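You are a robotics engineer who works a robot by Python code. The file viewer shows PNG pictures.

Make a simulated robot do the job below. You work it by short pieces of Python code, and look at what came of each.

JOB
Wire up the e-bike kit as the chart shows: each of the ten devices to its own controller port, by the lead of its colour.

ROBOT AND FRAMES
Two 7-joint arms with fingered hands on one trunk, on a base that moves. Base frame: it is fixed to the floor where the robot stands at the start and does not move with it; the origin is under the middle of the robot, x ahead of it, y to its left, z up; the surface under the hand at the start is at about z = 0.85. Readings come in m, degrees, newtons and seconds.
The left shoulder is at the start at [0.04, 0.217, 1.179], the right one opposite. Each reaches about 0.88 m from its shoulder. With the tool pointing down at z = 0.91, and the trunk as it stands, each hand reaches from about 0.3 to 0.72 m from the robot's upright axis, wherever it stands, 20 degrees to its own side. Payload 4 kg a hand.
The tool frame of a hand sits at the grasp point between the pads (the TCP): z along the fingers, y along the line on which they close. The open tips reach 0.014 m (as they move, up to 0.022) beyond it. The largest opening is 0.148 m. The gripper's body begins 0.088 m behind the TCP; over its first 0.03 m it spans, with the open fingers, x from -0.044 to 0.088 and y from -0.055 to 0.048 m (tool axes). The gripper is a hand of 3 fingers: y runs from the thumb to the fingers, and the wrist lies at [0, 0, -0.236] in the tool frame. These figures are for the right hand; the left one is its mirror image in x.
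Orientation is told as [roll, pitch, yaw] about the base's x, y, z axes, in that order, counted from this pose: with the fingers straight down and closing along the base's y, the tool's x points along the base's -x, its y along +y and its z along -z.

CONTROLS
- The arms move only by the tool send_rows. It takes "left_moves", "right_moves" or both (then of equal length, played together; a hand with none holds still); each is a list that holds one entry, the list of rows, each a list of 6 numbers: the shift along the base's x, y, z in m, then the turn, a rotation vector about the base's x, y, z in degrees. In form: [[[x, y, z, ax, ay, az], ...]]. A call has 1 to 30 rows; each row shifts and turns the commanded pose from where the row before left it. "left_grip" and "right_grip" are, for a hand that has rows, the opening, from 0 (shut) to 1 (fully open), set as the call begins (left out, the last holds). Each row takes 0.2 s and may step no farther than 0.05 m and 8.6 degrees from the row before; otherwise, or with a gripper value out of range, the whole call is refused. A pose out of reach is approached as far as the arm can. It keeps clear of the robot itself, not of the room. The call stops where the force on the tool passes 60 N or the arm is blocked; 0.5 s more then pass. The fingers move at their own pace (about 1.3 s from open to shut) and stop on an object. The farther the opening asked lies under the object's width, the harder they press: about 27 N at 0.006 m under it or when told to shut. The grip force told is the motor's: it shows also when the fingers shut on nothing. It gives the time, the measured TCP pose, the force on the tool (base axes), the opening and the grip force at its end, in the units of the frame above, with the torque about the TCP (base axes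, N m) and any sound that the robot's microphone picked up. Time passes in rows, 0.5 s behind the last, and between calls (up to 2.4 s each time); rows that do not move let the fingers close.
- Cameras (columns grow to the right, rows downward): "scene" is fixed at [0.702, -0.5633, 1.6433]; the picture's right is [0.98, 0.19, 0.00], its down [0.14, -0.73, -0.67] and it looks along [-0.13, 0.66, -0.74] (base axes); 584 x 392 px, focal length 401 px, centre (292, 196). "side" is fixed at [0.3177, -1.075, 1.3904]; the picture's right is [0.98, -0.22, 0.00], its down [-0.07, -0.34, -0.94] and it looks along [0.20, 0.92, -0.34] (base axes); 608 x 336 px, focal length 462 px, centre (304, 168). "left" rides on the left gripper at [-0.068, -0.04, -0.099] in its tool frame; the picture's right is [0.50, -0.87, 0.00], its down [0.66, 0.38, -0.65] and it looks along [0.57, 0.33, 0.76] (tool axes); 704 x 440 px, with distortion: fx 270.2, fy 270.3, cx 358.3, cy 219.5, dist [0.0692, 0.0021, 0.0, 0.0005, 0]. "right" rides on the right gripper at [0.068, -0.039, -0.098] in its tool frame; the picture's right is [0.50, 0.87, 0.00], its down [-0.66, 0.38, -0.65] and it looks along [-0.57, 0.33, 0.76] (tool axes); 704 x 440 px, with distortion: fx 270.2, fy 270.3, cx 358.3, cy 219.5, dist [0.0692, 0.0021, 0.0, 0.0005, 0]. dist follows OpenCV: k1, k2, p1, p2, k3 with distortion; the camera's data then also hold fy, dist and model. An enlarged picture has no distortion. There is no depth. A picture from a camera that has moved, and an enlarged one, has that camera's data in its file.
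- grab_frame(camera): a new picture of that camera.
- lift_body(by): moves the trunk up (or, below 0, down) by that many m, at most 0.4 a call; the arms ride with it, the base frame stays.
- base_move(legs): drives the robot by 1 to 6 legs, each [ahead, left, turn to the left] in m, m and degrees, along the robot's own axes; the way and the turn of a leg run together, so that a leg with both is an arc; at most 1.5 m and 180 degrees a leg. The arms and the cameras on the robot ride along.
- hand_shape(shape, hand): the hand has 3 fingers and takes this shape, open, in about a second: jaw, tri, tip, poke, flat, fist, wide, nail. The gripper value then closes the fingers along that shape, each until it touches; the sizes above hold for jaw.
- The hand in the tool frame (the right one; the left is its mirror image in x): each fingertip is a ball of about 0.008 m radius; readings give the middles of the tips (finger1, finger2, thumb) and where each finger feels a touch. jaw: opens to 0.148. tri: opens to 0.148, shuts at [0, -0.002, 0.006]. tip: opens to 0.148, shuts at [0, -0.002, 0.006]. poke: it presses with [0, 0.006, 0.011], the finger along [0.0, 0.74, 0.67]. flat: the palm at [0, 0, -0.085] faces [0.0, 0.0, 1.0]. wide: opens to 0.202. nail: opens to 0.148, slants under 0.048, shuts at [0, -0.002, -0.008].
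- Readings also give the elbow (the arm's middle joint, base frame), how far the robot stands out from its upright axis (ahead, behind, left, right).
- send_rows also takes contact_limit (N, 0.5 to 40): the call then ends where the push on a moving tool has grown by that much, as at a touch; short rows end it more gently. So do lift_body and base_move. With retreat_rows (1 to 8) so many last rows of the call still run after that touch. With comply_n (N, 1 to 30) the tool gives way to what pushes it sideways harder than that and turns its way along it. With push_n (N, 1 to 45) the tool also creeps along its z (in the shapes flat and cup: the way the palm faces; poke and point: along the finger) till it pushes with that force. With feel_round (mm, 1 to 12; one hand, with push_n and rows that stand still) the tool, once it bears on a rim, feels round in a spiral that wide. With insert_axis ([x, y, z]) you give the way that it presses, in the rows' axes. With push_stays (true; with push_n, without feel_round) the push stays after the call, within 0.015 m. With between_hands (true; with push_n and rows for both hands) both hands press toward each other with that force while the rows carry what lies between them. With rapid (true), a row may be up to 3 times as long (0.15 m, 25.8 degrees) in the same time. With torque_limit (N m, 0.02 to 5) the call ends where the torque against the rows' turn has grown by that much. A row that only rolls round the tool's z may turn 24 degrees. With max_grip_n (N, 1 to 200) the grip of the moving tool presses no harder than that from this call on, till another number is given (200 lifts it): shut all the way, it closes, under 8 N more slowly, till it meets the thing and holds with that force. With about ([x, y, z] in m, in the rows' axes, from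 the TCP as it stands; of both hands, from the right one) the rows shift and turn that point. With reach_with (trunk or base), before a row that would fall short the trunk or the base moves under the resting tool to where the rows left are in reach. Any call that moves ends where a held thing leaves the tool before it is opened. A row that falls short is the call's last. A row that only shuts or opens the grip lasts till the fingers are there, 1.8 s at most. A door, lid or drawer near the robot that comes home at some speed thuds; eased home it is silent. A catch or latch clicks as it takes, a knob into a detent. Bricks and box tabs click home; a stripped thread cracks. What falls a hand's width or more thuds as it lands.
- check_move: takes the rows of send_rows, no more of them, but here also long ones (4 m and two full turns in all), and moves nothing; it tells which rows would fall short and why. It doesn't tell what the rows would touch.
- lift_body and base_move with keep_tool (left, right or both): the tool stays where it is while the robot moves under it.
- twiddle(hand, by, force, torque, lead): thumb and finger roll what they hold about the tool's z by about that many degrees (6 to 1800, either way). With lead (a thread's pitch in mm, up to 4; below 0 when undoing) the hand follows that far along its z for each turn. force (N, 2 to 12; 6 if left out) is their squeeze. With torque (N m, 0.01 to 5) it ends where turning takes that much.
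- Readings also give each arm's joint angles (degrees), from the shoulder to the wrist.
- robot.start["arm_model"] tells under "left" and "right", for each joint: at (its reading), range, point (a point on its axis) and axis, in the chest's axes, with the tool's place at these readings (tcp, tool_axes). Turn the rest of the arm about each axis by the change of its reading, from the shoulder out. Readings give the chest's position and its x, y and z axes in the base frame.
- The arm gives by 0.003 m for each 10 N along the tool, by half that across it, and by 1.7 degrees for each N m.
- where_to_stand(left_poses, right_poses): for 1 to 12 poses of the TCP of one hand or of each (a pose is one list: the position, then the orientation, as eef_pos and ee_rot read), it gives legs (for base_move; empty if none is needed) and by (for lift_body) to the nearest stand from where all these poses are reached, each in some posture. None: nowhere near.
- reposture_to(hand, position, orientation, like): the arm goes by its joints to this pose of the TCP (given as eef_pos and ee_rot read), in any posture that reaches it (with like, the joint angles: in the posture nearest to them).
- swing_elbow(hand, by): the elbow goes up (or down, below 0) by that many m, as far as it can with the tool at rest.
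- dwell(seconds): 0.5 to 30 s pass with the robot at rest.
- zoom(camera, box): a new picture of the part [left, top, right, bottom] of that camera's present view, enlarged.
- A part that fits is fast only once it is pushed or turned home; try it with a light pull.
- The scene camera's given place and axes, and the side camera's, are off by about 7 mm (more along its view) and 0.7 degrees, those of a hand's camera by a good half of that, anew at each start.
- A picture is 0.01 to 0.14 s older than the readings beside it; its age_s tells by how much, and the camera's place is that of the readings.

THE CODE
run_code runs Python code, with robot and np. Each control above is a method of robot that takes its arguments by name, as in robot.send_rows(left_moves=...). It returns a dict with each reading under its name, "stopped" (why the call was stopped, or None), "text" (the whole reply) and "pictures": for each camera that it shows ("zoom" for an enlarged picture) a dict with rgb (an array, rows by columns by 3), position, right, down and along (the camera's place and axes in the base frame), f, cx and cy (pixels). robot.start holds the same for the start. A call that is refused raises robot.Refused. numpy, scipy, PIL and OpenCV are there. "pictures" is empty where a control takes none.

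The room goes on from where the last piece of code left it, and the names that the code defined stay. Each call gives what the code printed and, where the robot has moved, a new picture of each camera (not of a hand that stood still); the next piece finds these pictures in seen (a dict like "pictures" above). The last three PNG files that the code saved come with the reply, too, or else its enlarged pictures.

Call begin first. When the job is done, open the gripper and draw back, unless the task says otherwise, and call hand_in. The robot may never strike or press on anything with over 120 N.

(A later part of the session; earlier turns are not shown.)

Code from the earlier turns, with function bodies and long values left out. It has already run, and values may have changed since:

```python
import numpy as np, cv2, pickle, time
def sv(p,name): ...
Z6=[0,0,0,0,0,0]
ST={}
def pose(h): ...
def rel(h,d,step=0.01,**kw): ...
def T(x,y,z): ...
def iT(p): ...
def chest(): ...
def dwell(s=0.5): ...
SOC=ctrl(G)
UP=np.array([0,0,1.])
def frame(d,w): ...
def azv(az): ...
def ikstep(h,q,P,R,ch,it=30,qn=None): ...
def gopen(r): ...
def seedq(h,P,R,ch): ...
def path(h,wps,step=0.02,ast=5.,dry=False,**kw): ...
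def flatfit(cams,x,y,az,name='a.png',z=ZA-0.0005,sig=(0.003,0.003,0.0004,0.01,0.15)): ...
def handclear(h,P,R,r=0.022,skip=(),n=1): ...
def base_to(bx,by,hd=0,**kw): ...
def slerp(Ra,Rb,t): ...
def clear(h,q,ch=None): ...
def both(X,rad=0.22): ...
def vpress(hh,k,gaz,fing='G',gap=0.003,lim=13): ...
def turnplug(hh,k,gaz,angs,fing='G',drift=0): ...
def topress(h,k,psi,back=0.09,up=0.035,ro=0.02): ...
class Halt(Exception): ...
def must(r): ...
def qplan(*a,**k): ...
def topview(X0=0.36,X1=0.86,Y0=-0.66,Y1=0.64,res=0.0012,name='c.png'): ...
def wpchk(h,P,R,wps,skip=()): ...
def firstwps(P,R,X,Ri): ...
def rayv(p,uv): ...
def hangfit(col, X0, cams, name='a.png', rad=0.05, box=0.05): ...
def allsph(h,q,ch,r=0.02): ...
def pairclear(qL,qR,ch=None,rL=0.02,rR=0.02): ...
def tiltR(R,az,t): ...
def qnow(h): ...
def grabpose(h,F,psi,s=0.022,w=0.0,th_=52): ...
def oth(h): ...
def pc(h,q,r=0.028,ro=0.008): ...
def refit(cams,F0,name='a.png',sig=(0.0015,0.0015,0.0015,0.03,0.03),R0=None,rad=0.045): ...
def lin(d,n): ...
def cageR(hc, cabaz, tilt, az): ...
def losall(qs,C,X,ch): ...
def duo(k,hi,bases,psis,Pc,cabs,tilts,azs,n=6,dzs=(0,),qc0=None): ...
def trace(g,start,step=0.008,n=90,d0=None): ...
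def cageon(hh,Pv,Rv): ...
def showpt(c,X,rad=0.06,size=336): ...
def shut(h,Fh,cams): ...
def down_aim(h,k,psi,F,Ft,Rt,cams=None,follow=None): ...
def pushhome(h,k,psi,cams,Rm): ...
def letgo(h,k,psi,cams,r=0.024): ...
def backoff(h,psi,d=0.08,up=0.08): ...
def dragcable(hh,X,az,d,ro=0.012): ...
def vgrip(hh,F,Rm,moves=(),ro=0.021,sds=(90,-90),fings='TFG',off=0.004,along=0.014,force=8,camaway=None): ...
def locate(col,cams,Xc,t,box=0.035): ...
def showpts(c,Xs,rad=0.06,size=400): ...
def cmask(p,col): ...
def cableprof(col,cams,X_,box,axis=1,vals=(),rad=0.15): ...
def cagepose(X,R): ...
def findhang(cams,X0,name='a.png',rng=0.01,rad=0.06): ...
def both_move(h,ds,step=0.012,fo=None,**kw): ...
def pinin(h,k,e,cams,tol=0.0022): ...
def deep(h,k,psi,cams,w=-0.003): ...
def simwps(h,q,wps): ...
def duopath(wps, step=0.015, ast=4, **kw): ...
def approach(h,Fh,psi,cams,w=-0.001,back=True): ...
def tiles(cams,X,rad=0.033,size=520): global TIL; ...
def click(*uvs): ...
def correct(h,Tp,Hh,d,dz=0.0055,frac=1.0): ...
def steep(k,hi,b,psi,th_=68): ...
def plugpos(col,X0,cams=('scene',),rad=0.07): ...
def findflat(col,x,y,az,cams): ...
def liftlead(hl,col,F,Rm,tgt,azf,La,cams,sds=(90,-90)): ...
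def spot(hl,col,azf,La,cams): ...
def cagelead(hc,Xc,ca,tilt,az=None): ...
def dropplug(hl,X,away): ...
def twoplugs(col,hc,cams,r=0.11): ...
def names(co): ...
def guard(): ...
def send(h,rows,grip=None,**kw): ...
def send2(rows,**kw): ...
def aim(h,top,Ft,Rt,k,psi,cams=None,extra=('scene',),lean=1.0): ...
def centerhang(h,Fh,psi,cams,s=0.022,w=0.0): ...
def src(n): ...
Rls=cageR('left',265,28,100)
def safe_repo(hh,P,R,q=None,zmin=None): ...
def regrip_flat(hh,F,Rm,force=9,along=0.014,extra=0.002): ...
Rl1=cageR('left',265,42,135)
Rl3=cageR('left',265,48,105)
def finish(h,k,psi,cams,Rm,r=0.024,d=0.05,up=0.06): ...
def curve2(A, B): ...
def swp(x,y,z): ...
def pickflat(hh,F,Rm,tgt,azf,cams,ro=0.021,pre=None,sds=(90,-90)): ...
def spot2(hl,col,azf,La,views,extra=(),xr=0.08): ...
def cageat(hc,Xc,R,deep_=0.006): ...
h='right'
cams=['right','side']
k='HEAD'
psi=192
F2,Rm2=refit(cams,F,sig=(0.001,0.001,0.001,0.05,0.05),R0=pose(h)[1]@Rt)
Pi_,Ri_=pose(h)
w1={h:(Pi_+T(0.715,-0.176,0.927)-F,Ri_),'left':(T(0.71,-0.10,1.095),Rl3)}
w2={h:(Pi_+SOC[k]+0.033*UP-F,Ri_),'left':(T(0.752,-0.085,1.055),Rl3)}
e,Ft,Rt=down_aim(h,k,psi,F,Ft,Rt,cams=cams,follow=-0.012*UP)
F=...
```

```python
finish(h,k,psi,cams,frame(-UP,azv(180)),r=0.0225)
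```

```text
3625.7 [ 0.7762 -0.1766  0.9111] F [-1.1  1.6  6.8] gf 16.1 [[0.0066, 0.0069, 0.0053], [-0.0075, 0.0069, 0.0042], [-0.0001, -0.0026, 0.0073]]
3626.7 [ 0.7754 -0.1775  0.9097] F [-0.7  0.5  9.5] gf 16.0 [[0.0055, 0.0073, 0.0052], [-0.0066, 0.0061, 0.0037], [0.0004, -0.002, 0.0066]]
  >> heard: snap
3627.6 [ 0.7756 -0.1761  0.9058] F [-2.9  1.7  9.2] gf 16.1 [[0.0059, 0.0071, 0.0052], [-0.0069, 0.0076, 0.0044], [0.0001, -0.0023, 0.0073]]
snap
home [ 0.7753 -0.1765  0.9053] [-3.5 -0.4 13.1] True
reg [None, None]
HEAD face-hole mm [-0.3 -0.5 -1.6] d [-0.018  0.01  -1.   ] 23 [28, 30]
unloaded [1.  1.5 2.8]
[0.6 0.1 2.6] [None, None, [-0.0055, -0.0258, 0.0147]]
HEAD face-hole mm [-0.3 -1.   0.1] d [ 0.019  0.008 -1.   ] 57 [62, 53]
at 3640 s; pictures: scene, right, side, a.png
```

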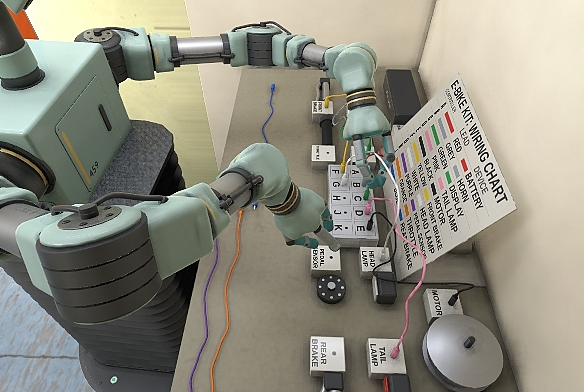

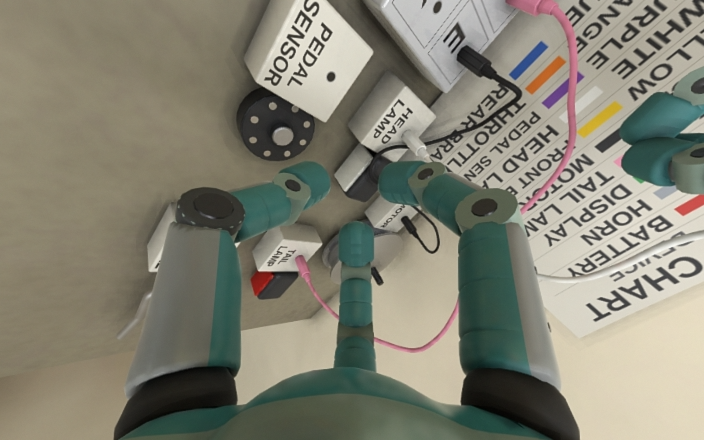

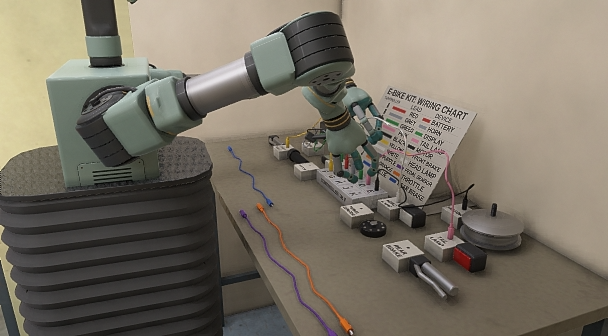

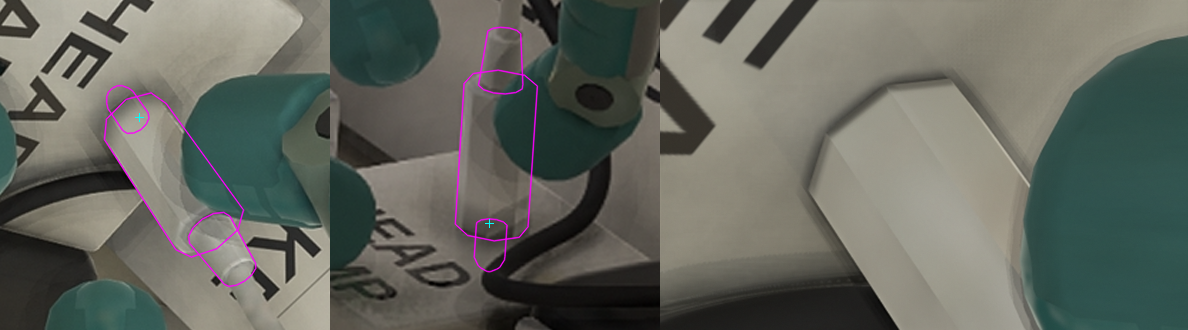

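```python
Rrel=cageR('left',280,30,120); tg=T(0.835,-0.075,1.06)
print(simwps('left',qnow('left'),[(tg,Rrel),(tg-0.1*Rrel[:,2],Rrel)]),handclear('left',tg,Rrel,0.065,n=3))
must(path('left',[(T(0.78,-0.08,1.07),Rrel),(tg,Rrel)],step=0.006,contact_limit=2.5))
send('left',[Z6]*6,grip=gopen(0.065)); dwell(1)
sv(np.hstack([showpt(c,T(0.80,-0.07,1.03),0.14,380) for c in ('scene','side','right')]),'a.png')
```

```text
([array([  96.,    6.,  -83.,   29., -102.,   88.,   10.]), array([ 105.,   15.,  -85.,   40., -102.,   96.,   12.])], np.float64(0.0001), 27, (0.159, 'back')) [(0.028, 'Ttip', 'chart'), (0.0331, 'Tk1', 'chart'), (0.0445, 'Tl2', 'chart')]
sim [  97.    6.  -84.   29. -102.   88.   10.] 0.0001 27 (0.161, 'back')
at 3649 s; pictures: scene, left, side, a.png
```

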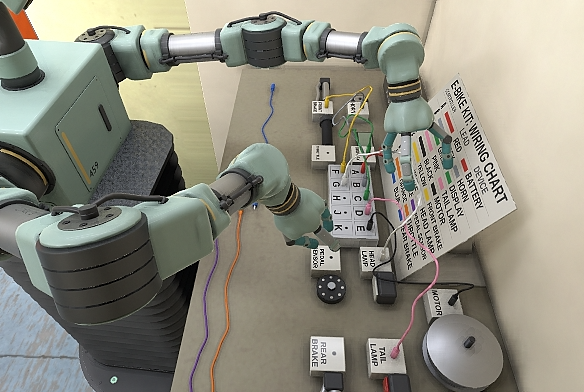

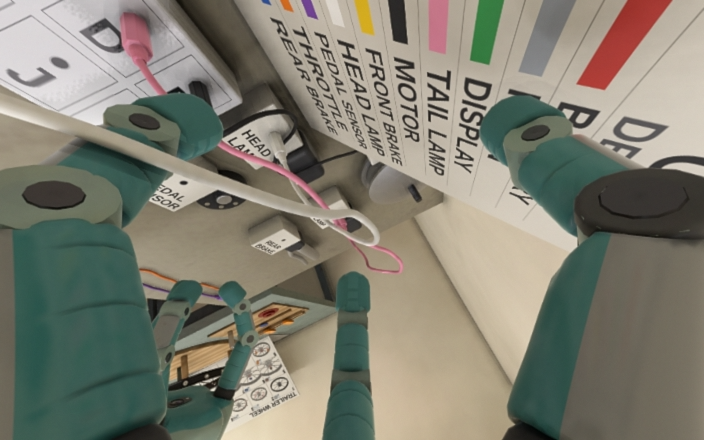

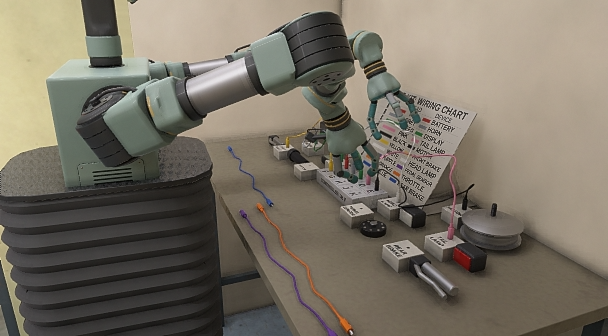

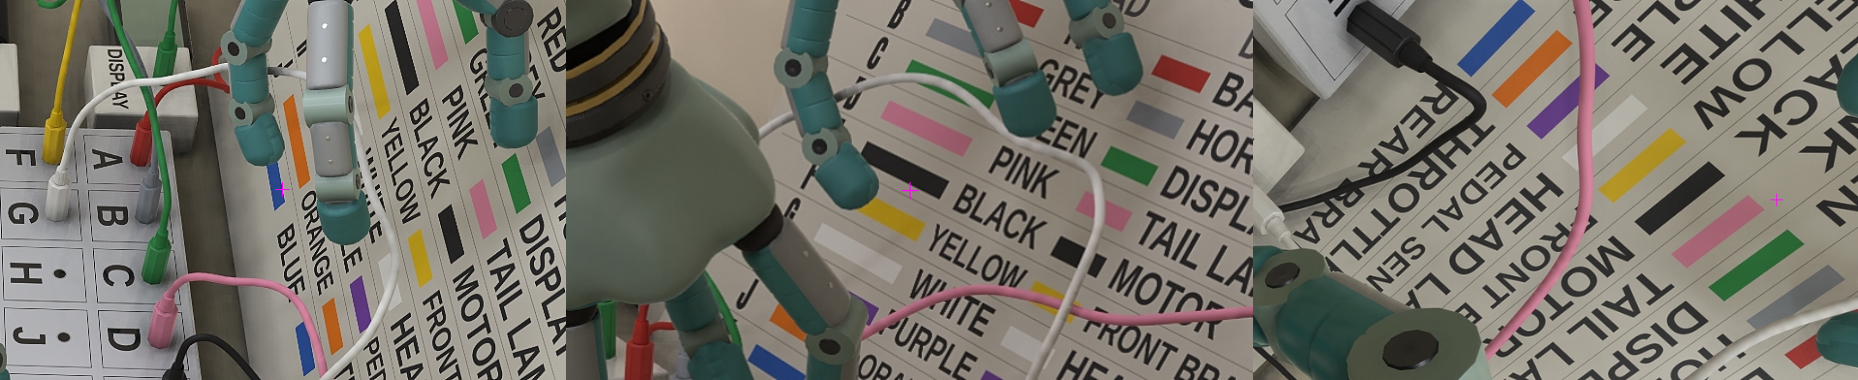

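```python
must(rel('left',T(-0.012,0.0,0.05),step=0.005,contact_limit=1.8))
must(rel('left',T(-0.02,0.02,0.07),step=0.006,contact_limit=1.8)); dwell(2)
sv(np.hstack([showpt(c,T(0.77,-0.07,1.0),0.17,440) for c in ('scene','side')]),'a.png')
```

```text
at 3658 s; pictures: scene, left, side, a.png
```

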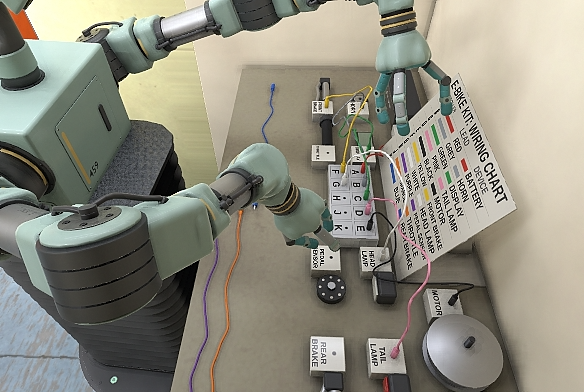

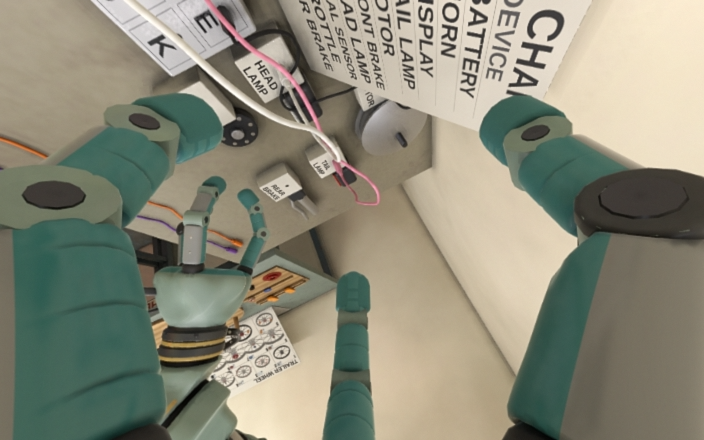

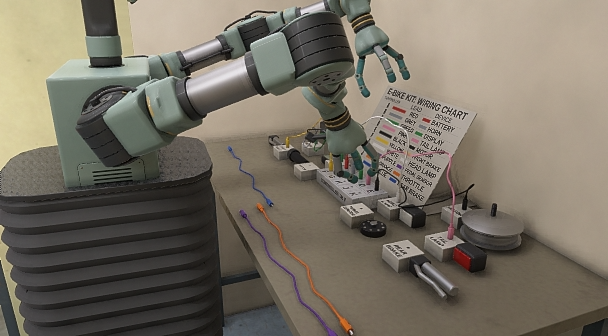

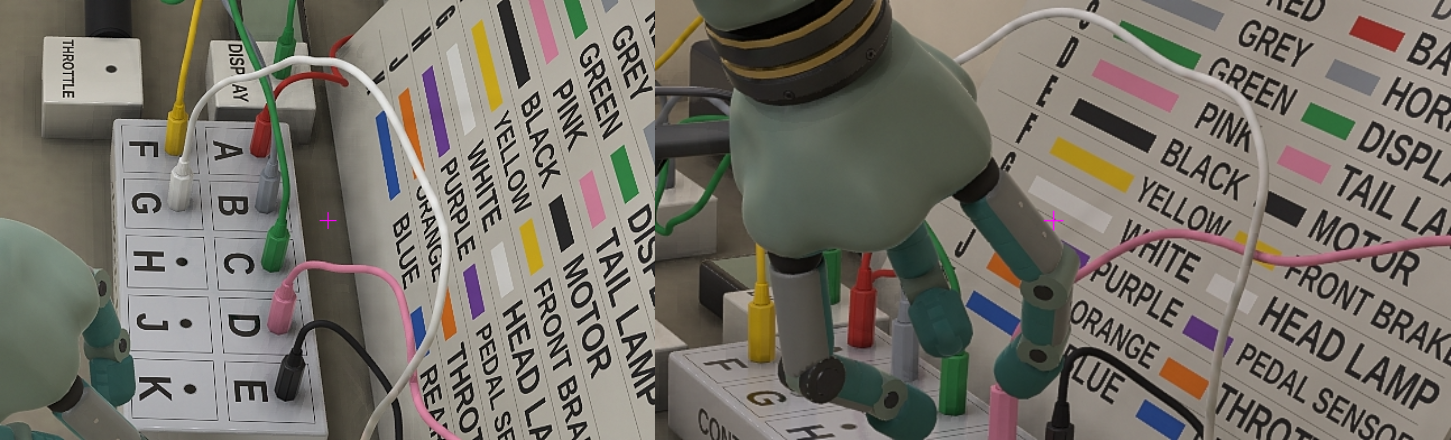

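```python
send('left',[Z6],grip=gopen(0.026))
must(path('left',[(T(0.70,0.05,1.22),Rrel),(T(0.58,0.25,1.16),Rls)],step=0.025,contact_limit=5))
must(path('right',[(T(0.62,-0.36,1.08),pose('right')[1])],step=0.025,contact_limit=5))
r=base_to(0.03,-0.05,0,keep_tool='both'); print(r['stopped'],'cut short' in r['text'])
for hh in ('left','right'): print(hh,iT(pose(hh)[0]),qnow(hh).round(0),clear(hh,qnow(hh)))
topview(0.34,0.72,-0.66,0.62,0.001,'c.png')
Fb,Rb=findflat('blue',0.482,0.0,-91,['scene','left'])
Fo,Ro=findflat('orange',0.454,-0.012,90,['scene','left'])
```

```text
sim [116.  68. -90.  90. -97. 117. -10.] 0.0001 45 (0.095, 'wall')
sim [ 130.   52. -125.  113. -105.   65. -154.] 0.0001 18 (0.352, 'cableTAIL')
base [ 0.0337 -0.0459 -0.3   ]
None False
left [0.5797 0.2492 1.1598] [110.  51. -88.  73. -98. 116. -14.] (0.116, 'wall')
right [ 0.6215 -0.361   1.0804] [ 130.   53. -129.  100.  -98.   63. -165.] (0.358, 'REAR')
guess [ 0.485 -0.008  0.857] -89
flat [ 0.4854 -0.0111  0.8578] -88.4 170 [97, 92]
code320:4: RuntimeWarning: Mean of empty slice.
  W=np.array([onz(p,(x,y),ZA) for x,y in list(zip(xs,ys))[::4]]); c=W.mean(0); u=np.linalg.svd(W-c)[2][0]; return c,u
numpy/_core/_methods.py:144: RuntimeWarning: invalid value encountered in scalar divide
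  ret = ret.dtype.type(ret / rcount)
Traceback (most recent call last):
  File "code440", line 8, in <module>
    Fo,Ro=findflat('orange',0.454,-0.012,90,['scene','left'])
          ~~~~~~~~^^^^^^^^^^^^^^^^^^^^^^^^^^^^^^^^^^^^^^^^^^^
  File "code320", line 6, in findflat
    c,u=plugpos(col,T(x,y,ZA),cams); u=u*np.sign(u@azv(az)); f=iT(c+0.015*u); print('guess',f.round(3),round(azof(u)))
        ~~~~~~~^^^^^^^^^^^^^^^^^^^^
  File "code320", line 4, in plugpos
    W=np.array([onz(p,(x,y),ZA) for x,y in list(zip(xs,ys))[::4]]); c=W.mean(0); u=np.linalg.svd(W-c)[2][0]; return c,u
                                                                                   ~~~~~~~~~~~~~^^^^^
numpy.linalg.LinAlgError: 1-dimensional array given. Array must be at least two-dimensional
at 3687 s; pictures: scene, right, left, side, c.png, a.png
```

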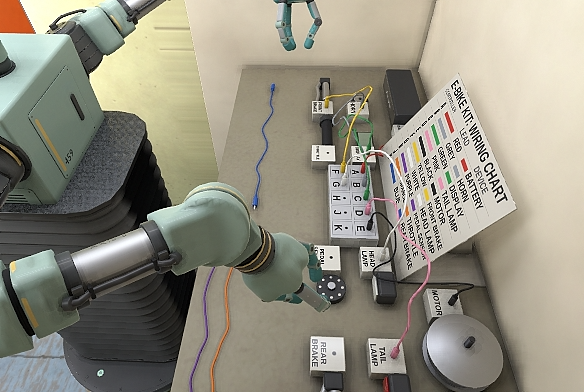

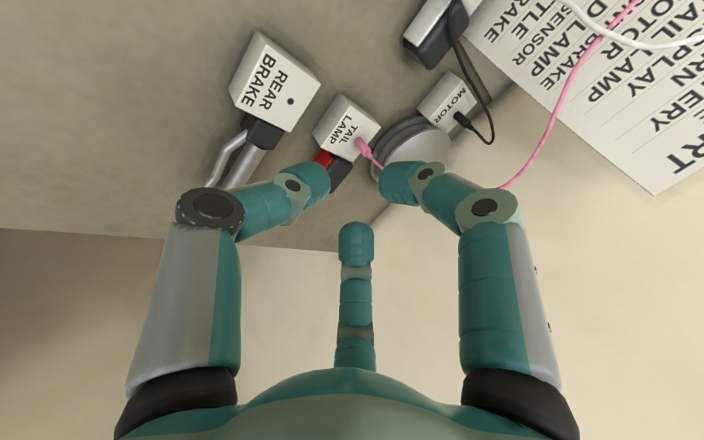

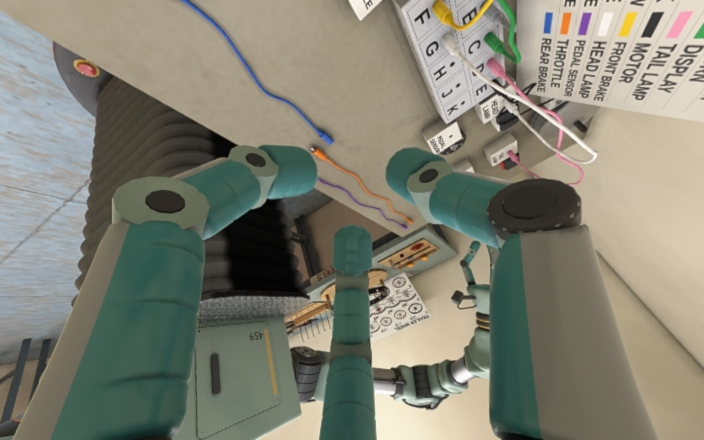

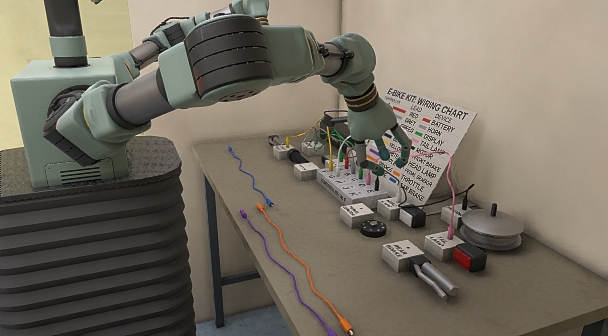

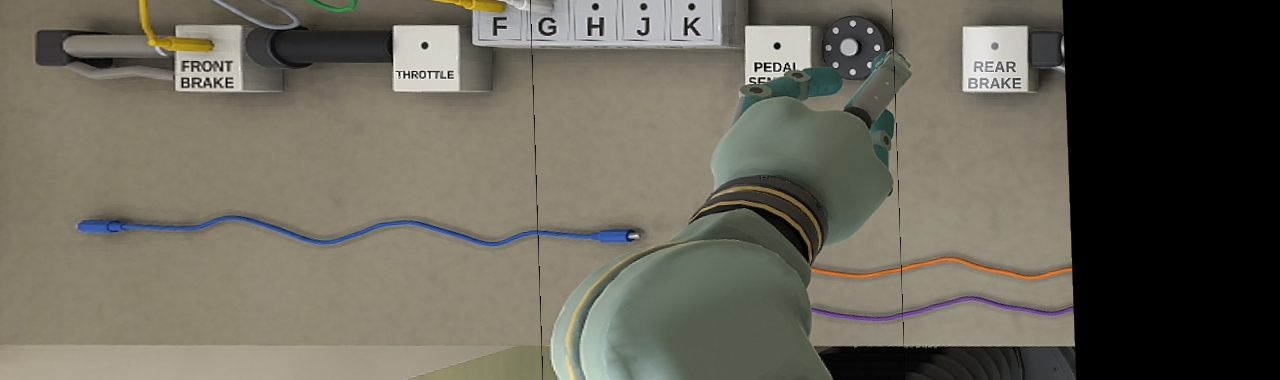

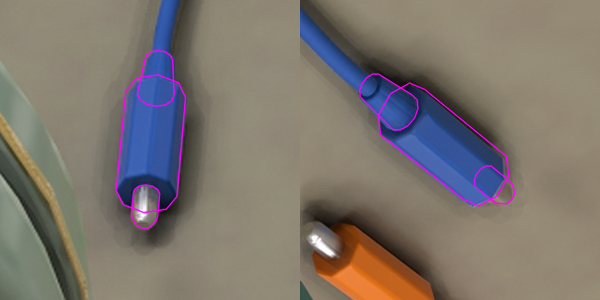

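```python
Fo,Ro=flatfit(['left','side'],0.455,0.0,90)
Fb,Rb=flatfit(['left','side','scene'],0.4854,-0.0111,-88.4)
```

```text
flat [ 0.4513 -0.0011  0.8579] 90.0 142 [102, 58]
flat [ 0.4854 -0.0118  0.8577] -89.0 206 [88, 68, 104]
at 3687 s; pictures: a.png
```

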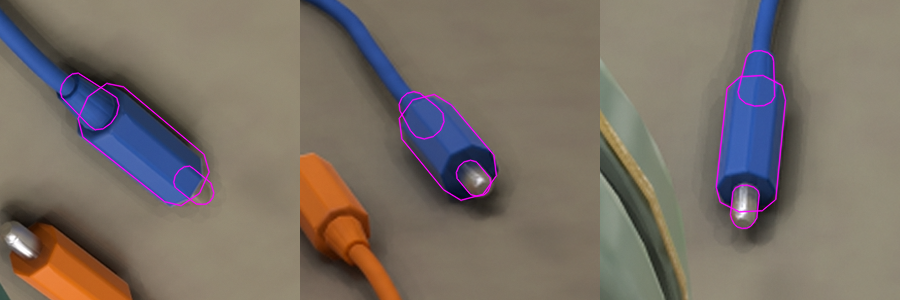

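```python
must(path('right',[(T(0.56,-0.15,1.08),pose('right')[1])],step=0.03))
pickflat('right',Fb,Rb,T(0.53,-0.10,1.07),270,['left'],pre=T(0.52,-0.1,1.06))
```

```text
sim [ 126.   31. -117.  116. -113.   69. -124.] 0.0001 16 (0.356, 'table')
('T', 90, (0.1295, 'cam', 'PED')) [  83.    6.  -95.   92. -129.  102.   53.] (0.172, 'table') (0.176, 'f1k1', 'arm')
repo [ 105.   19.  -91.   92. -113.  115.   34.] (0.316, 'table') (0.248, 'f1k1', 'cam') 1.06
sim [  89.    6.  -97.   93. -122.   99.   56.] 0.0 29 (0.202, 'table')
flat [ 0.4847 -0.0109  0.8567] -89.8 156 [97, 79]
d [2.3 0.2 0. ] -0.024466045762284727
STOPPED: stopped in row 9 (right hand): the force on the tool changed by as much as was asked; the commanded pose now lies on the row's line, as far along as the tool got
[0.4832 0.0025 0.8649] [[0.0167, 0.0092, 0.0148], [-0.0184, 0.0079, 0.015], None]
[0.483  0.0041 0.8653] [ 0.8724 -0.2426  2.7   ] [[0.0164, 0.0105, 0.0145], [-0.0163, 0.0109, 0.0144], [-0.0008, -0.0223, 0.0155]]
3704.5 gf 9.2 gap 0.0184 [[0.0071, 0.0079, 0.0028], [-0.008, 0.007, 0.0021], [0.0007, -0.0152, 0.0045]] [[0.0073, 0.0024, 0.005], [-0.0073, 0.002, 0.0048], [0.0007, -0.0114, 0.0071]]
[0.3441 0.2482 2.4   ]
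3706.0 gf 9.4 gap 0.0183 [[0.0071, 0.0079, 0.0028], [-0.008, 0.007, 0.0021], [0.0007, -0.0152, 0.0045]] [[0.0057, 0.0015, 0.005], [-0.0071, 0.0021, 0.0054], [0.0013, -0.0105, 0.0067]]
sim [ 108.   19.  -94.   90. -110.  112.   33.] 0.0 29 (0.222, 'cableG')
3717.5 gf 9.2 gap 0.0182 [[0.0071, 0.0079, 0.0028], [-0.008, 0.007, 0.0021], [0.0007, -0.0152, 0.0045]] [[0.0055, 0.0011, 0.0047], [-0.0057, 0.002, 0.0056], [-0.001, -0.0114, 0.0063]]
at 3718 s; pictures: scene, right, side, a.png
```

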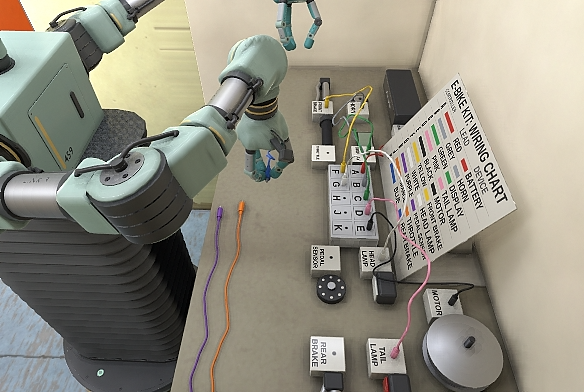

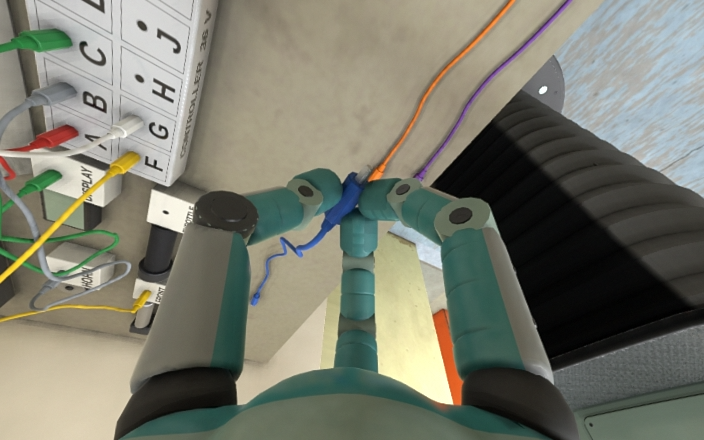

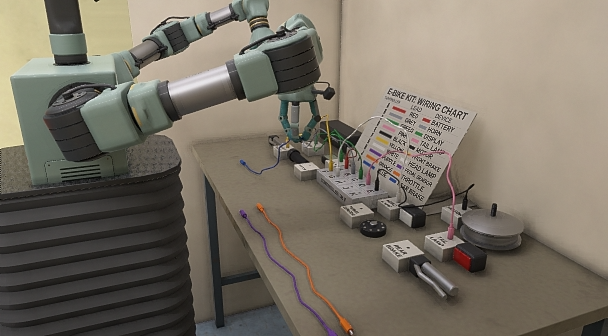

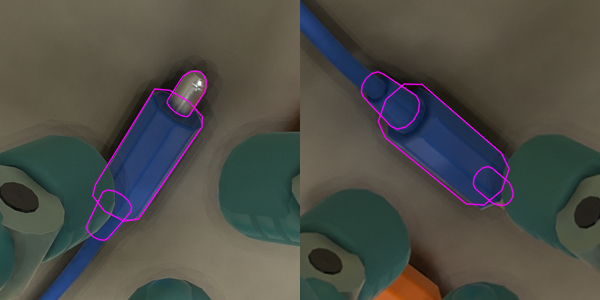

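```python
Rcg=cageR('left',268,36,88)
Xc,t=spot2('right','blue',270,0.235,[(T(0.47,0.17,1.08),Rcg),(T(0.58,0.18,1.09),Rcg)])
```

```text
sim [ 93.  62. -78. 107. -86.  94.  16.] 0.0001 37 (0.071, 'wall')
sim [ 96.  48. -82.  77. -89. 104.  -3.] 0.0001 50 (0.128, 'wall')
1305
0.1 [ 0.531 -0.019  1.031]
0.124 [0.526 0.001 1.022]
0.148 [0.521 0.019 1.006]
0.172 [0.524 0.034 0.988]
0.196 [0.528 0.049 0.97 ]
0.22 [0.532 0.064 0.952]
0.244 [0.53  0.082 0.936]
spot [0.5312 0.0756 0.9409] La 0.236 t [-0.08  0.76 -0.65] 96
at 3730 s; pictures: scene, left, side, a.png
```

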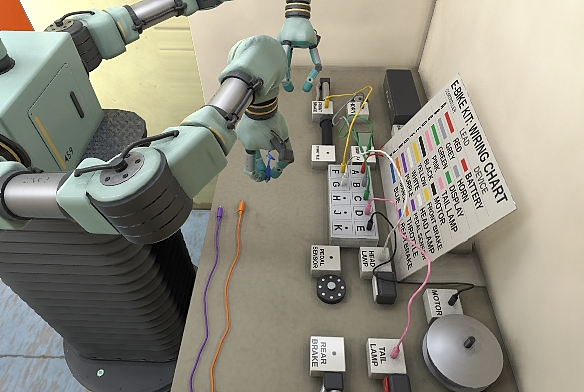

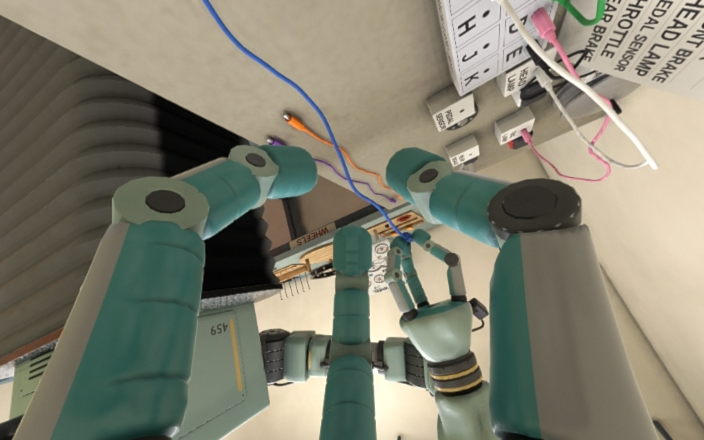

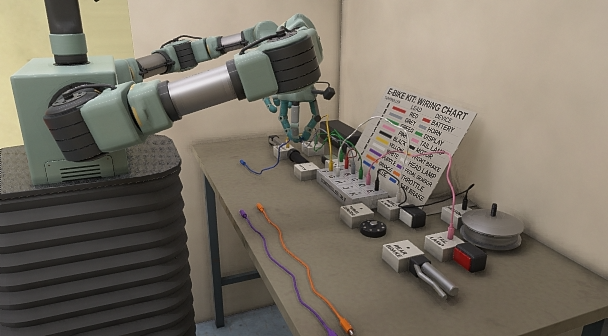

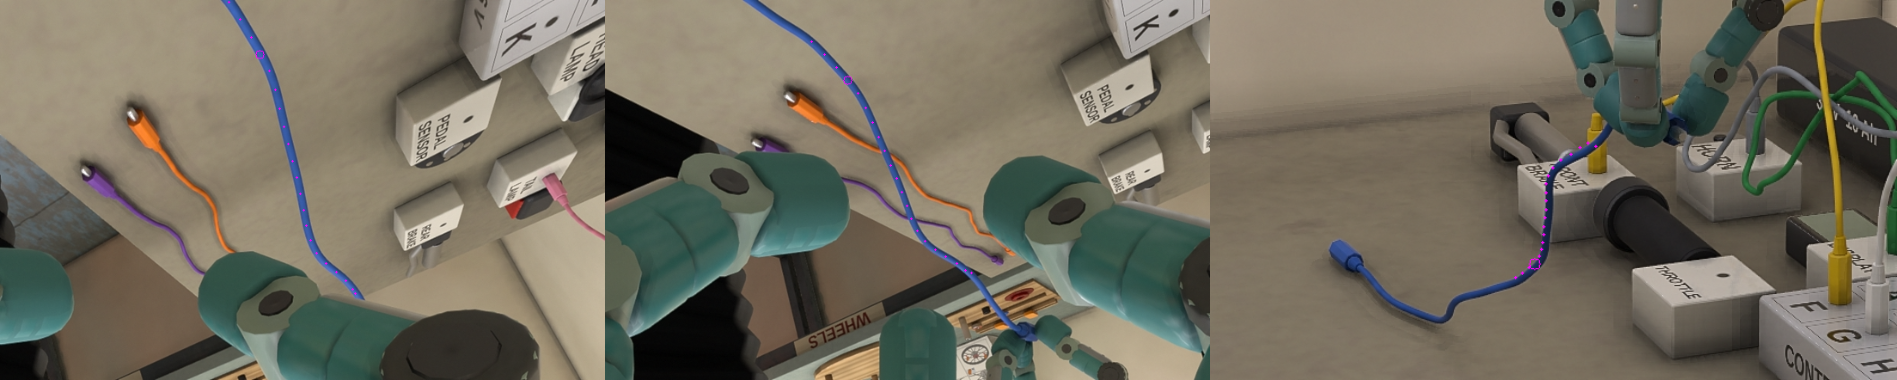

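```python
Rcg=cageR('left',272,38,92)
cageat('left',Xc,Rcg)
```

```text
[ 75.  47. -80. 102. -96.  71.  30.] 0.0 (0.136, 'f1k2', 'f2k1') (0.132, 'wall') (0.0803, 'cam', 'THR')
sim [ 78.  51. -79. 102. -93.  75.  26.] 0.0001 42 (0.098, 'wall')
at [-1.  -0.2  0.5]
3743.4 gf 5.4 gap 0.0 [[-0.0073, 0.0041, 0.006], [0.0062, 0.0035, 0.0072], [-0.001, -0.0057, 0.0062]] None
at 3744 s; pictures: scene, left, side, a.png
```

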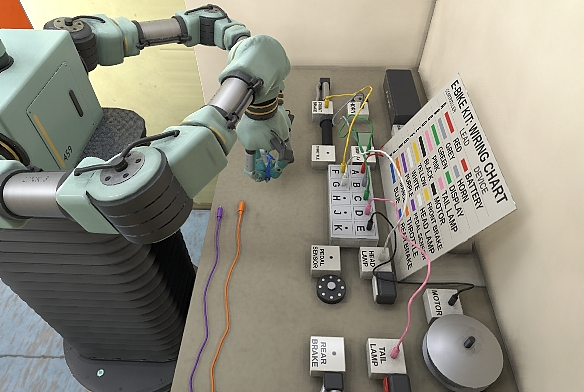

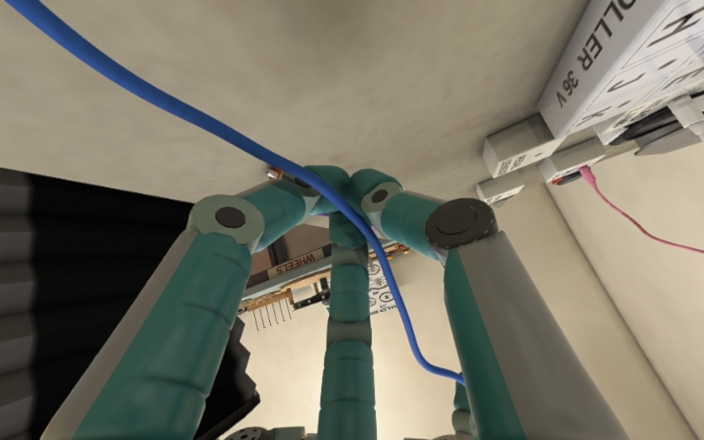

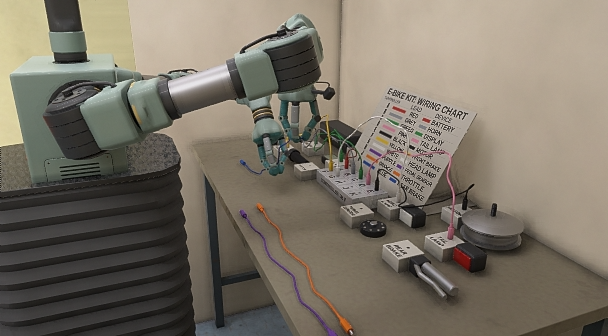

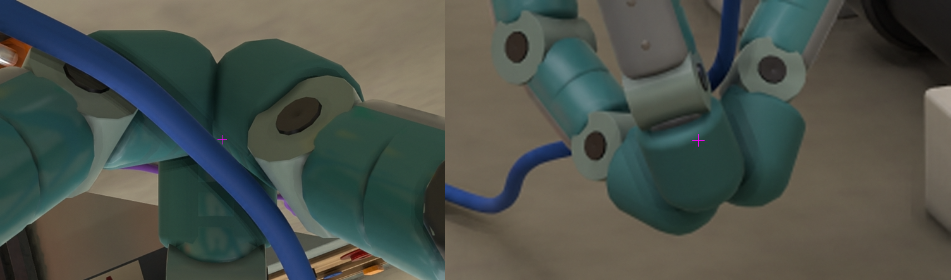

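```python
Rr=pose('right')[1]
must(path('right',[(T(0.533,-0.135,0.98),Rr),(T(0.535,-0.13,0.876),Rr)],step=0.012,contact_limit=2.5))
send('right',[Z6]*4,grip=gopen(0.026)); must(rel('right',T(0,-0.02,0.06),step=0.012,contact_limit=2.5)); must(rel('right',T(0.03,-0.16,0.10),step=0.025))
must(path('left',[(T(0.54,0.05,1.06),Rcg),(T(0.555,0.02,1.17),slerp(Rcg,Rl1,0.5)),(T(0.58,-0.02,1.27),Rl1)],step=0.012,contact_limit=2.5)); dwell(2.5)
Pl_=pose('left')[0]
Xlo,Xhi=twoplugs('blue','left',['right','side'])
sv(np.hstack([showpt('scene',Pl_-0.24*UP,0.16,400),showpt('side',Pl_-0.24*UP,0.16,400)]),'b.png')
```

```text
sim [  87.   23.  -99.   94. -123.   96.   41.] 0.0 41 (0.183, 'PED')
sim [ 115.   30.  -78.   96. -109.   87.   42.] 0.0 41 (0.149, 'wall')
plug [ 0.4697 -0.1264  0.875 ] 0.0 off [-0.11  -0.11  -0.395]
plug [ 0.4697 -0.1264  0.875 ] 0.0 off [-0.11  -0.11  -0.395]
at 3779 s; pictures: scene, right, left, side, a.png, b.png
```

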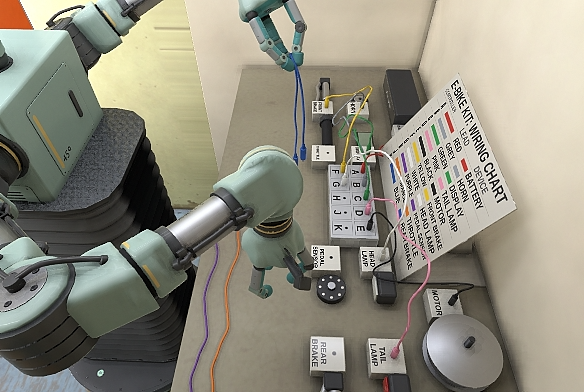

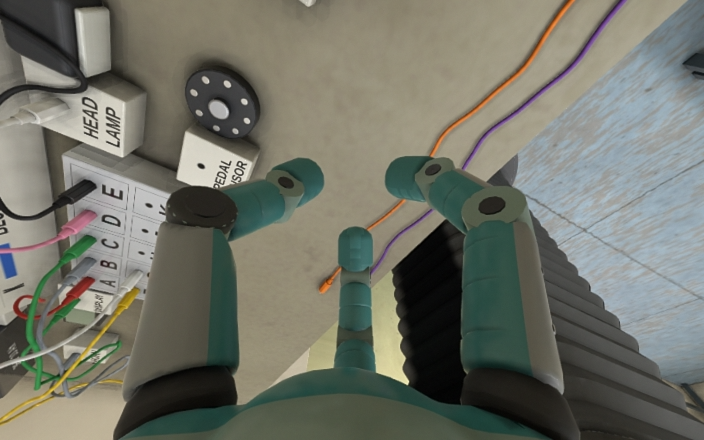

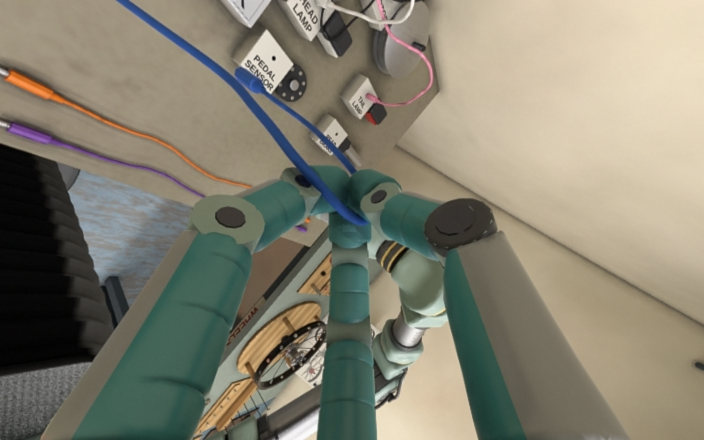

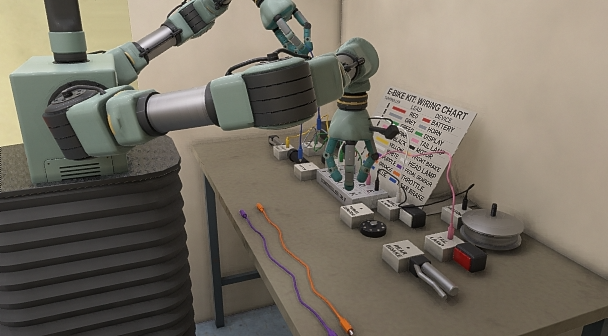

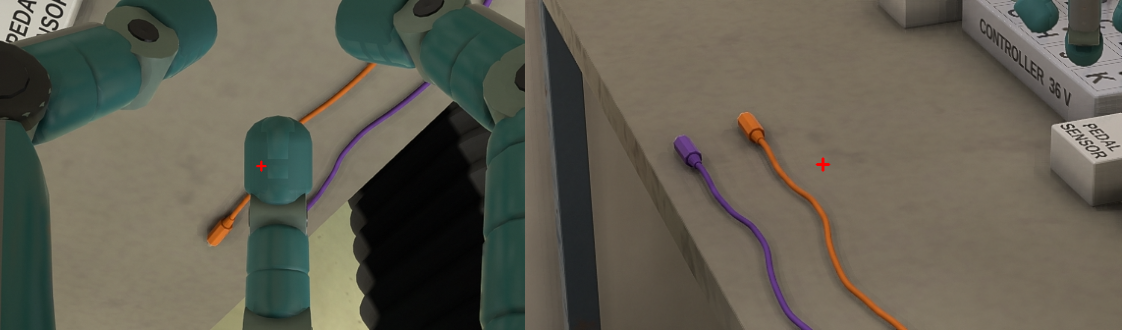

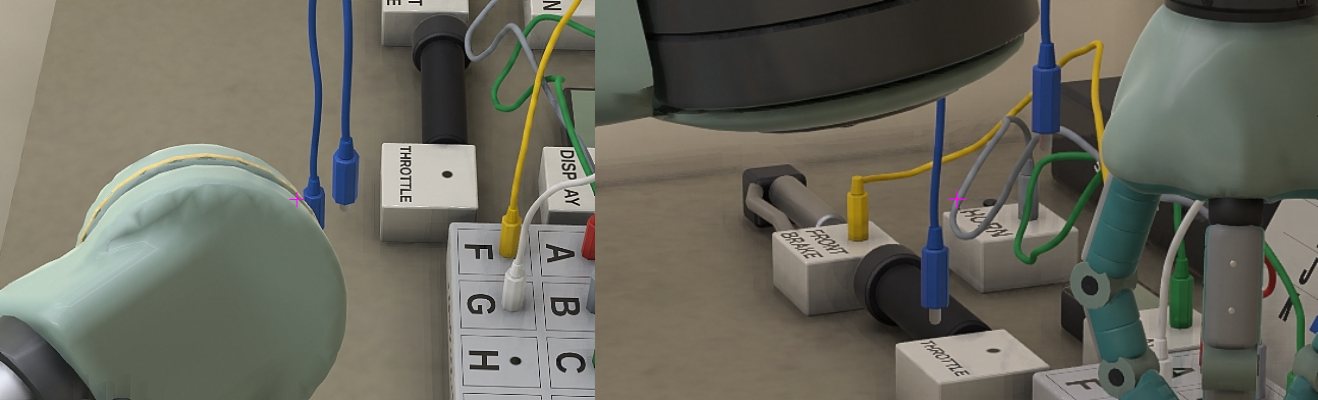

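```python
Xlo,Xhi=twoplugs('blue','left',['scene','side'])
print('K'); o=duo('K','right',[(0.097,-0.1,0),(0.097,-0.1,-8),(0.097,-0.17,-5)],[180,190],T(0.70,-0.14,1.19),[265],[42],[135],qc0=qnow('left'),n=6)
print('REAR'); o=duo('REAR','right',[(0.097,-0.17,-5),(0.097,-0.2,-10),(0.05,-0.2,-10),(0.097,-0.26,-10)],[180,190],T(0.668,-0.28,1.045),[265],[48],[105],qc0=qnow('left'),n=8)
for b in [(0.097,-0.17,-5),(0.097,-0.2,-10),(0.05,-0.2,-10),(0.097,-0.26,-10)]: print(b,[steep('REAR','right',b,p_,62) for p_ in (180,190)])
```

```text
plug [ 0.6047 -0.0544  1.067 ] 5.1 off [ 0.025 -0.038 -0.203]
plug [0.6047 0.0776 0.947 ] 5.0 off [ 0.025  0.094 -0.323]
K
51.6 (0.097, -0.1, -8) 0 190 (265, 42, 135) [99, 1, -119, 89, -139, 61, -107] [107, 30, -81, 94, -118, 81, 48] (0.162, 'PED') (0.291, 'table') (0.076, 'f2k2', 'arm') (0.021, 'rTk1') (0.0011, 'Ttip', 'ctrl')
48.5 (0.097, -0.1, 0) 0 190 (265, 42, 135) [102, 9, -123, 97, -142, 62, -99] [106, 19, -80, 86, -115, 79, 43] (0.162, 'PED') (0.291, 'table') (0.072, 'f1k2', 'arm') (0.021, 'rTk1') (0.0011, 'Ttip', 'ctrl')
48.1 (0.097, -0.1, 0) 0 180 (265, 42, 135) [101, 6, -122, 94, -142, 72, -95] [106, 19, -80, 86, -115, 79, 43] (0.167, 'PED') (0.291, 'table') (0.072, 'f1k2', 'arm') (0.018, 'rf2k1') (0.0011, 'Ttip', 'ctrl')
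47.2 (0.097, -0.1, -8) 0 180 (265, 42, 135) [100, -2, -120, 86, -139, 68, -100] [107, 30, -81, 94, -118, 81, 48] (0.167, 'PED') (0.291, 'table') (0.073, 'f2k2', 'arm') (0.018, 'rf2k1') (0.0011, 'Ttip', 'ctrl')
44.7 (0.097, -0.17, -5) 0 190 (265, 42, 135) [99, -5, -118, 82, -136, 64, -106] [106, 35, -79, 95, -114, 81, 40] (0.162, 'PED') (0.286, 'table') (0.076, 'f2k2', 'arm') (0.021, 'rTk1') (0.0011, 'Ttip', 'ctrl')
43.5 (0.097, -0.17, -5) 0 180 (265, 42, 135) [92, -6, -109, 79, -147, 81, -109] [106, 35, -79, 95, -114, 81, 40] (0.167, 'PED') (0.286, 'table') (0.073, 'f2k2', 'arm') (0.018, 'rf2k1') (0.0011, 'Ttip', 'ctrl')
REAR
51.7 (0.05, -0.2, -10) 0 190 (265, 48, 105) [96, 25, -117, 95, -138, 52, -122] [82, 31, -73, 85, -103, 65, 37] (0.164, 'table') (0.192, 'table') (0.078, 'f1tip', 'f1base') (0.018, 'rTk1') (0.0007, 'Ttip', 'REAR')
47.4 (0.05, -0.2, -10) 0 180 (265, 48, 105) [98, 21, -119, 95, -143, 59, -111] [82, 31, -73, 85, -103, 65, 37] (0.164, 'table') (0.192, 'table') (0.071, 'f1tip', 'f1base') (0.016, 'rf2k1') (0.0007, 'Ttip', 'REAR')
44.3 (0.097, -0.2, -10) 0 190 (265, 48, 105) [103, 26, -126, 107, -146, 51, -107] [81, 35, -73, 98, -109, 63, 48] (0.164, 'table') (0.173, 'cableF') (0.078, 'f1tip', 'f1base') (0.018, 'rTk1') (0.0007, 'Ttip', 'REAR')
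43.8 (0.097, -0.26, -10) 0 190 (265, 48, 105) [103, 17, -126, 105, -146, 55, -101] [80, 43, -72, 101, -103, 64, 42] (0.164, 'table') (0.188, 'cableF') (0.078, 'f1tip', 'f1base') (0.018, 'rTk1') (0.0007, 'Ttip', 'REAR')
42.7 (0.097, -0.26, -10) 0 180 (265, 48, 105) [103, 13, -125, 105, -148, 64, -94] [80, 43, -72, 101, -103, 64, 42] (0.164, 'table') (0.188, 'cableF') (0.071, 'f1tip', 'f1base') (0.016, 'rf2k1') (0.0007, 'Ttip', 'REAR')
41.9 (0.097, -0.17, -5) 0 190 (265, 48, 105) [103, 37, -126, 111, -148, 53, -110] [82, 24, -74, 91, -109, 63, 47] (0.164, 'table') (0.178, 'cableF') (0.078, 'f1tip', 'f1base') (0.018, 'rTk1') (0.0007, 'Ttip', 'REAR')
41.4 (0.097, -0.2, -10) 0 180 (265, 48, 105) [103, 22, -125, 107, -149, 61, -99] [81, 35, -73, 98, -109, 63, 48] (0.164, 'table') (0.173, 'cableF') (0.071, 'f1tip', 'f1base') (0.016, 'rf2k1') (0.0007, 'Ttip', 'REAR')
38.2 (0.097, -0.17, -5) 0 180 (265, 48, 105) [102, 33, -125, 112, -152, 63, -102] [82, 24, -74, 91, -109, 63, 47] (0.164, 'table') (0.178, 'cableF') (0.071, 'f1tip', 'f1base') (0.016, 'rf2k1') (0.0007, 'Ttip', 'REAR')
(0.097, -0.17, -5) [([105, 31, -125, 104, -130, 59, -115], 21, (0.179, 'REAR')), ([107, 33, -128, 104, -125, 51, -125], 18, (0.178, 'REAR'))]
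(0.097, -0.2, -10) [([105, 20, -125, 99, -126, 57, -114], 21, (0.179, 'REAR')), ([107, 21, -129, 99, -121, 48, -123], 18, (0.178, 'REAR'))]
(0.05, -0.2, -10) [([100, 18, -120, 86, -121, 58, -127], 27, (0.179, 'REAR')), ([100, 20, -120, 86, -116, 53, -138], 27, (0.178, 'REAR'))]
(0.097, -0.26, -10) [([105, 12, -124, 97, -126, 60, -109], 23, (0.179, 'REAR')), ([106, 13, -127, 97, -122, 50, -117], 19, (0.178, 'REAR'))]
at 3779 s; pictures: a.png
```

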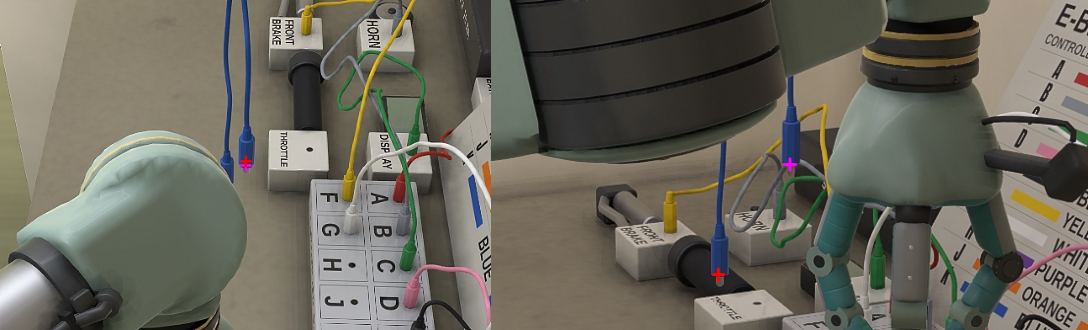

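```python
h='right'; k='K'; psi=188; cams=['right','side']; off=T(0.008,0.05,-0.30)
must(path(h,[(T(0.57,-0.30,1.08),pose(h)[1])],step=0.02))
r=base_to(0.07,-0.13,-7,keep_tool='both'); print(r['stopped'],'cut short' in r['text'])
Ft_=T(0.665,-0.09,0.935); Pg,Rg=grabpose(h,Ft_,psi); Pa=T(0.57,-0.28,1.07)
qg=seedq(h,Pg,Rg,chest()); qa,e_=ikstep(h,qg,Pa,Rg,chest(),80); print(qg.round(0),qa.round(0),e_,qnow(h).round(0))
safe_repo(h,Pa,Rg,qa)
must(path(h,[(T(0.555,-0.2,0.99),Rg)],step=0.02))
must(path('left',[(Ft_-off+T(-0.02,0.04,0.02),Rl1),(Ft_-off,Rl1)],step=0.008,contact_limit=2.5))
X0=pose('left')[0]+off
Pg,Rg=grabpose(h,X0,psi); P0=Pg+0.085*azv(psi)+0.015*UP
must(path(h,[(P0,Rg)],step=0.015,contact_limit=4)); dwell(1.5)
Fh,Rh=hangfit('blue',X0,cams,box=0.025)
```

```text
sim [ 111.   40. -102.   86. -112.  114.    6.] 0.0 45 (0.332, 'table')
base [ 0.0684 -0.1271 -6.7   ]
None False
[ 105.   -2. -118.   93. -137.   68. -103.] [ 124.   31. -119.  126. -132.   69. -110.] 3.308434275777156e-05 [ 109.   25.  -96.   90. -110.  113.   19.]
repo [ 124.   31. -119.  126. -132.   69. -110.] (0.326, 'table') (0.163, 'f1tip', 'cam') 1.07
sim [ 113.   16. -119.  126. -148.   77.  -93.] 0.0001 16 (0.246, 'table')
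sim [ 112.   32.  -80.   95. -114.   86.   44.] 0.0 39 (0.301, 'wall')
sim [ 110.    1. -116.  113. -144.   78.  -92.] 0.0 18 (0.226, 'table')
carve 12 [ 0.6638 -0.0971  0.9833]
hang face [ 0.6607 -0.104   0.9867] d [-0.077 -0.166 -0.983] 74 [59, 69]
at 3805 s; pictures: scene, right, left, side, a.png
```

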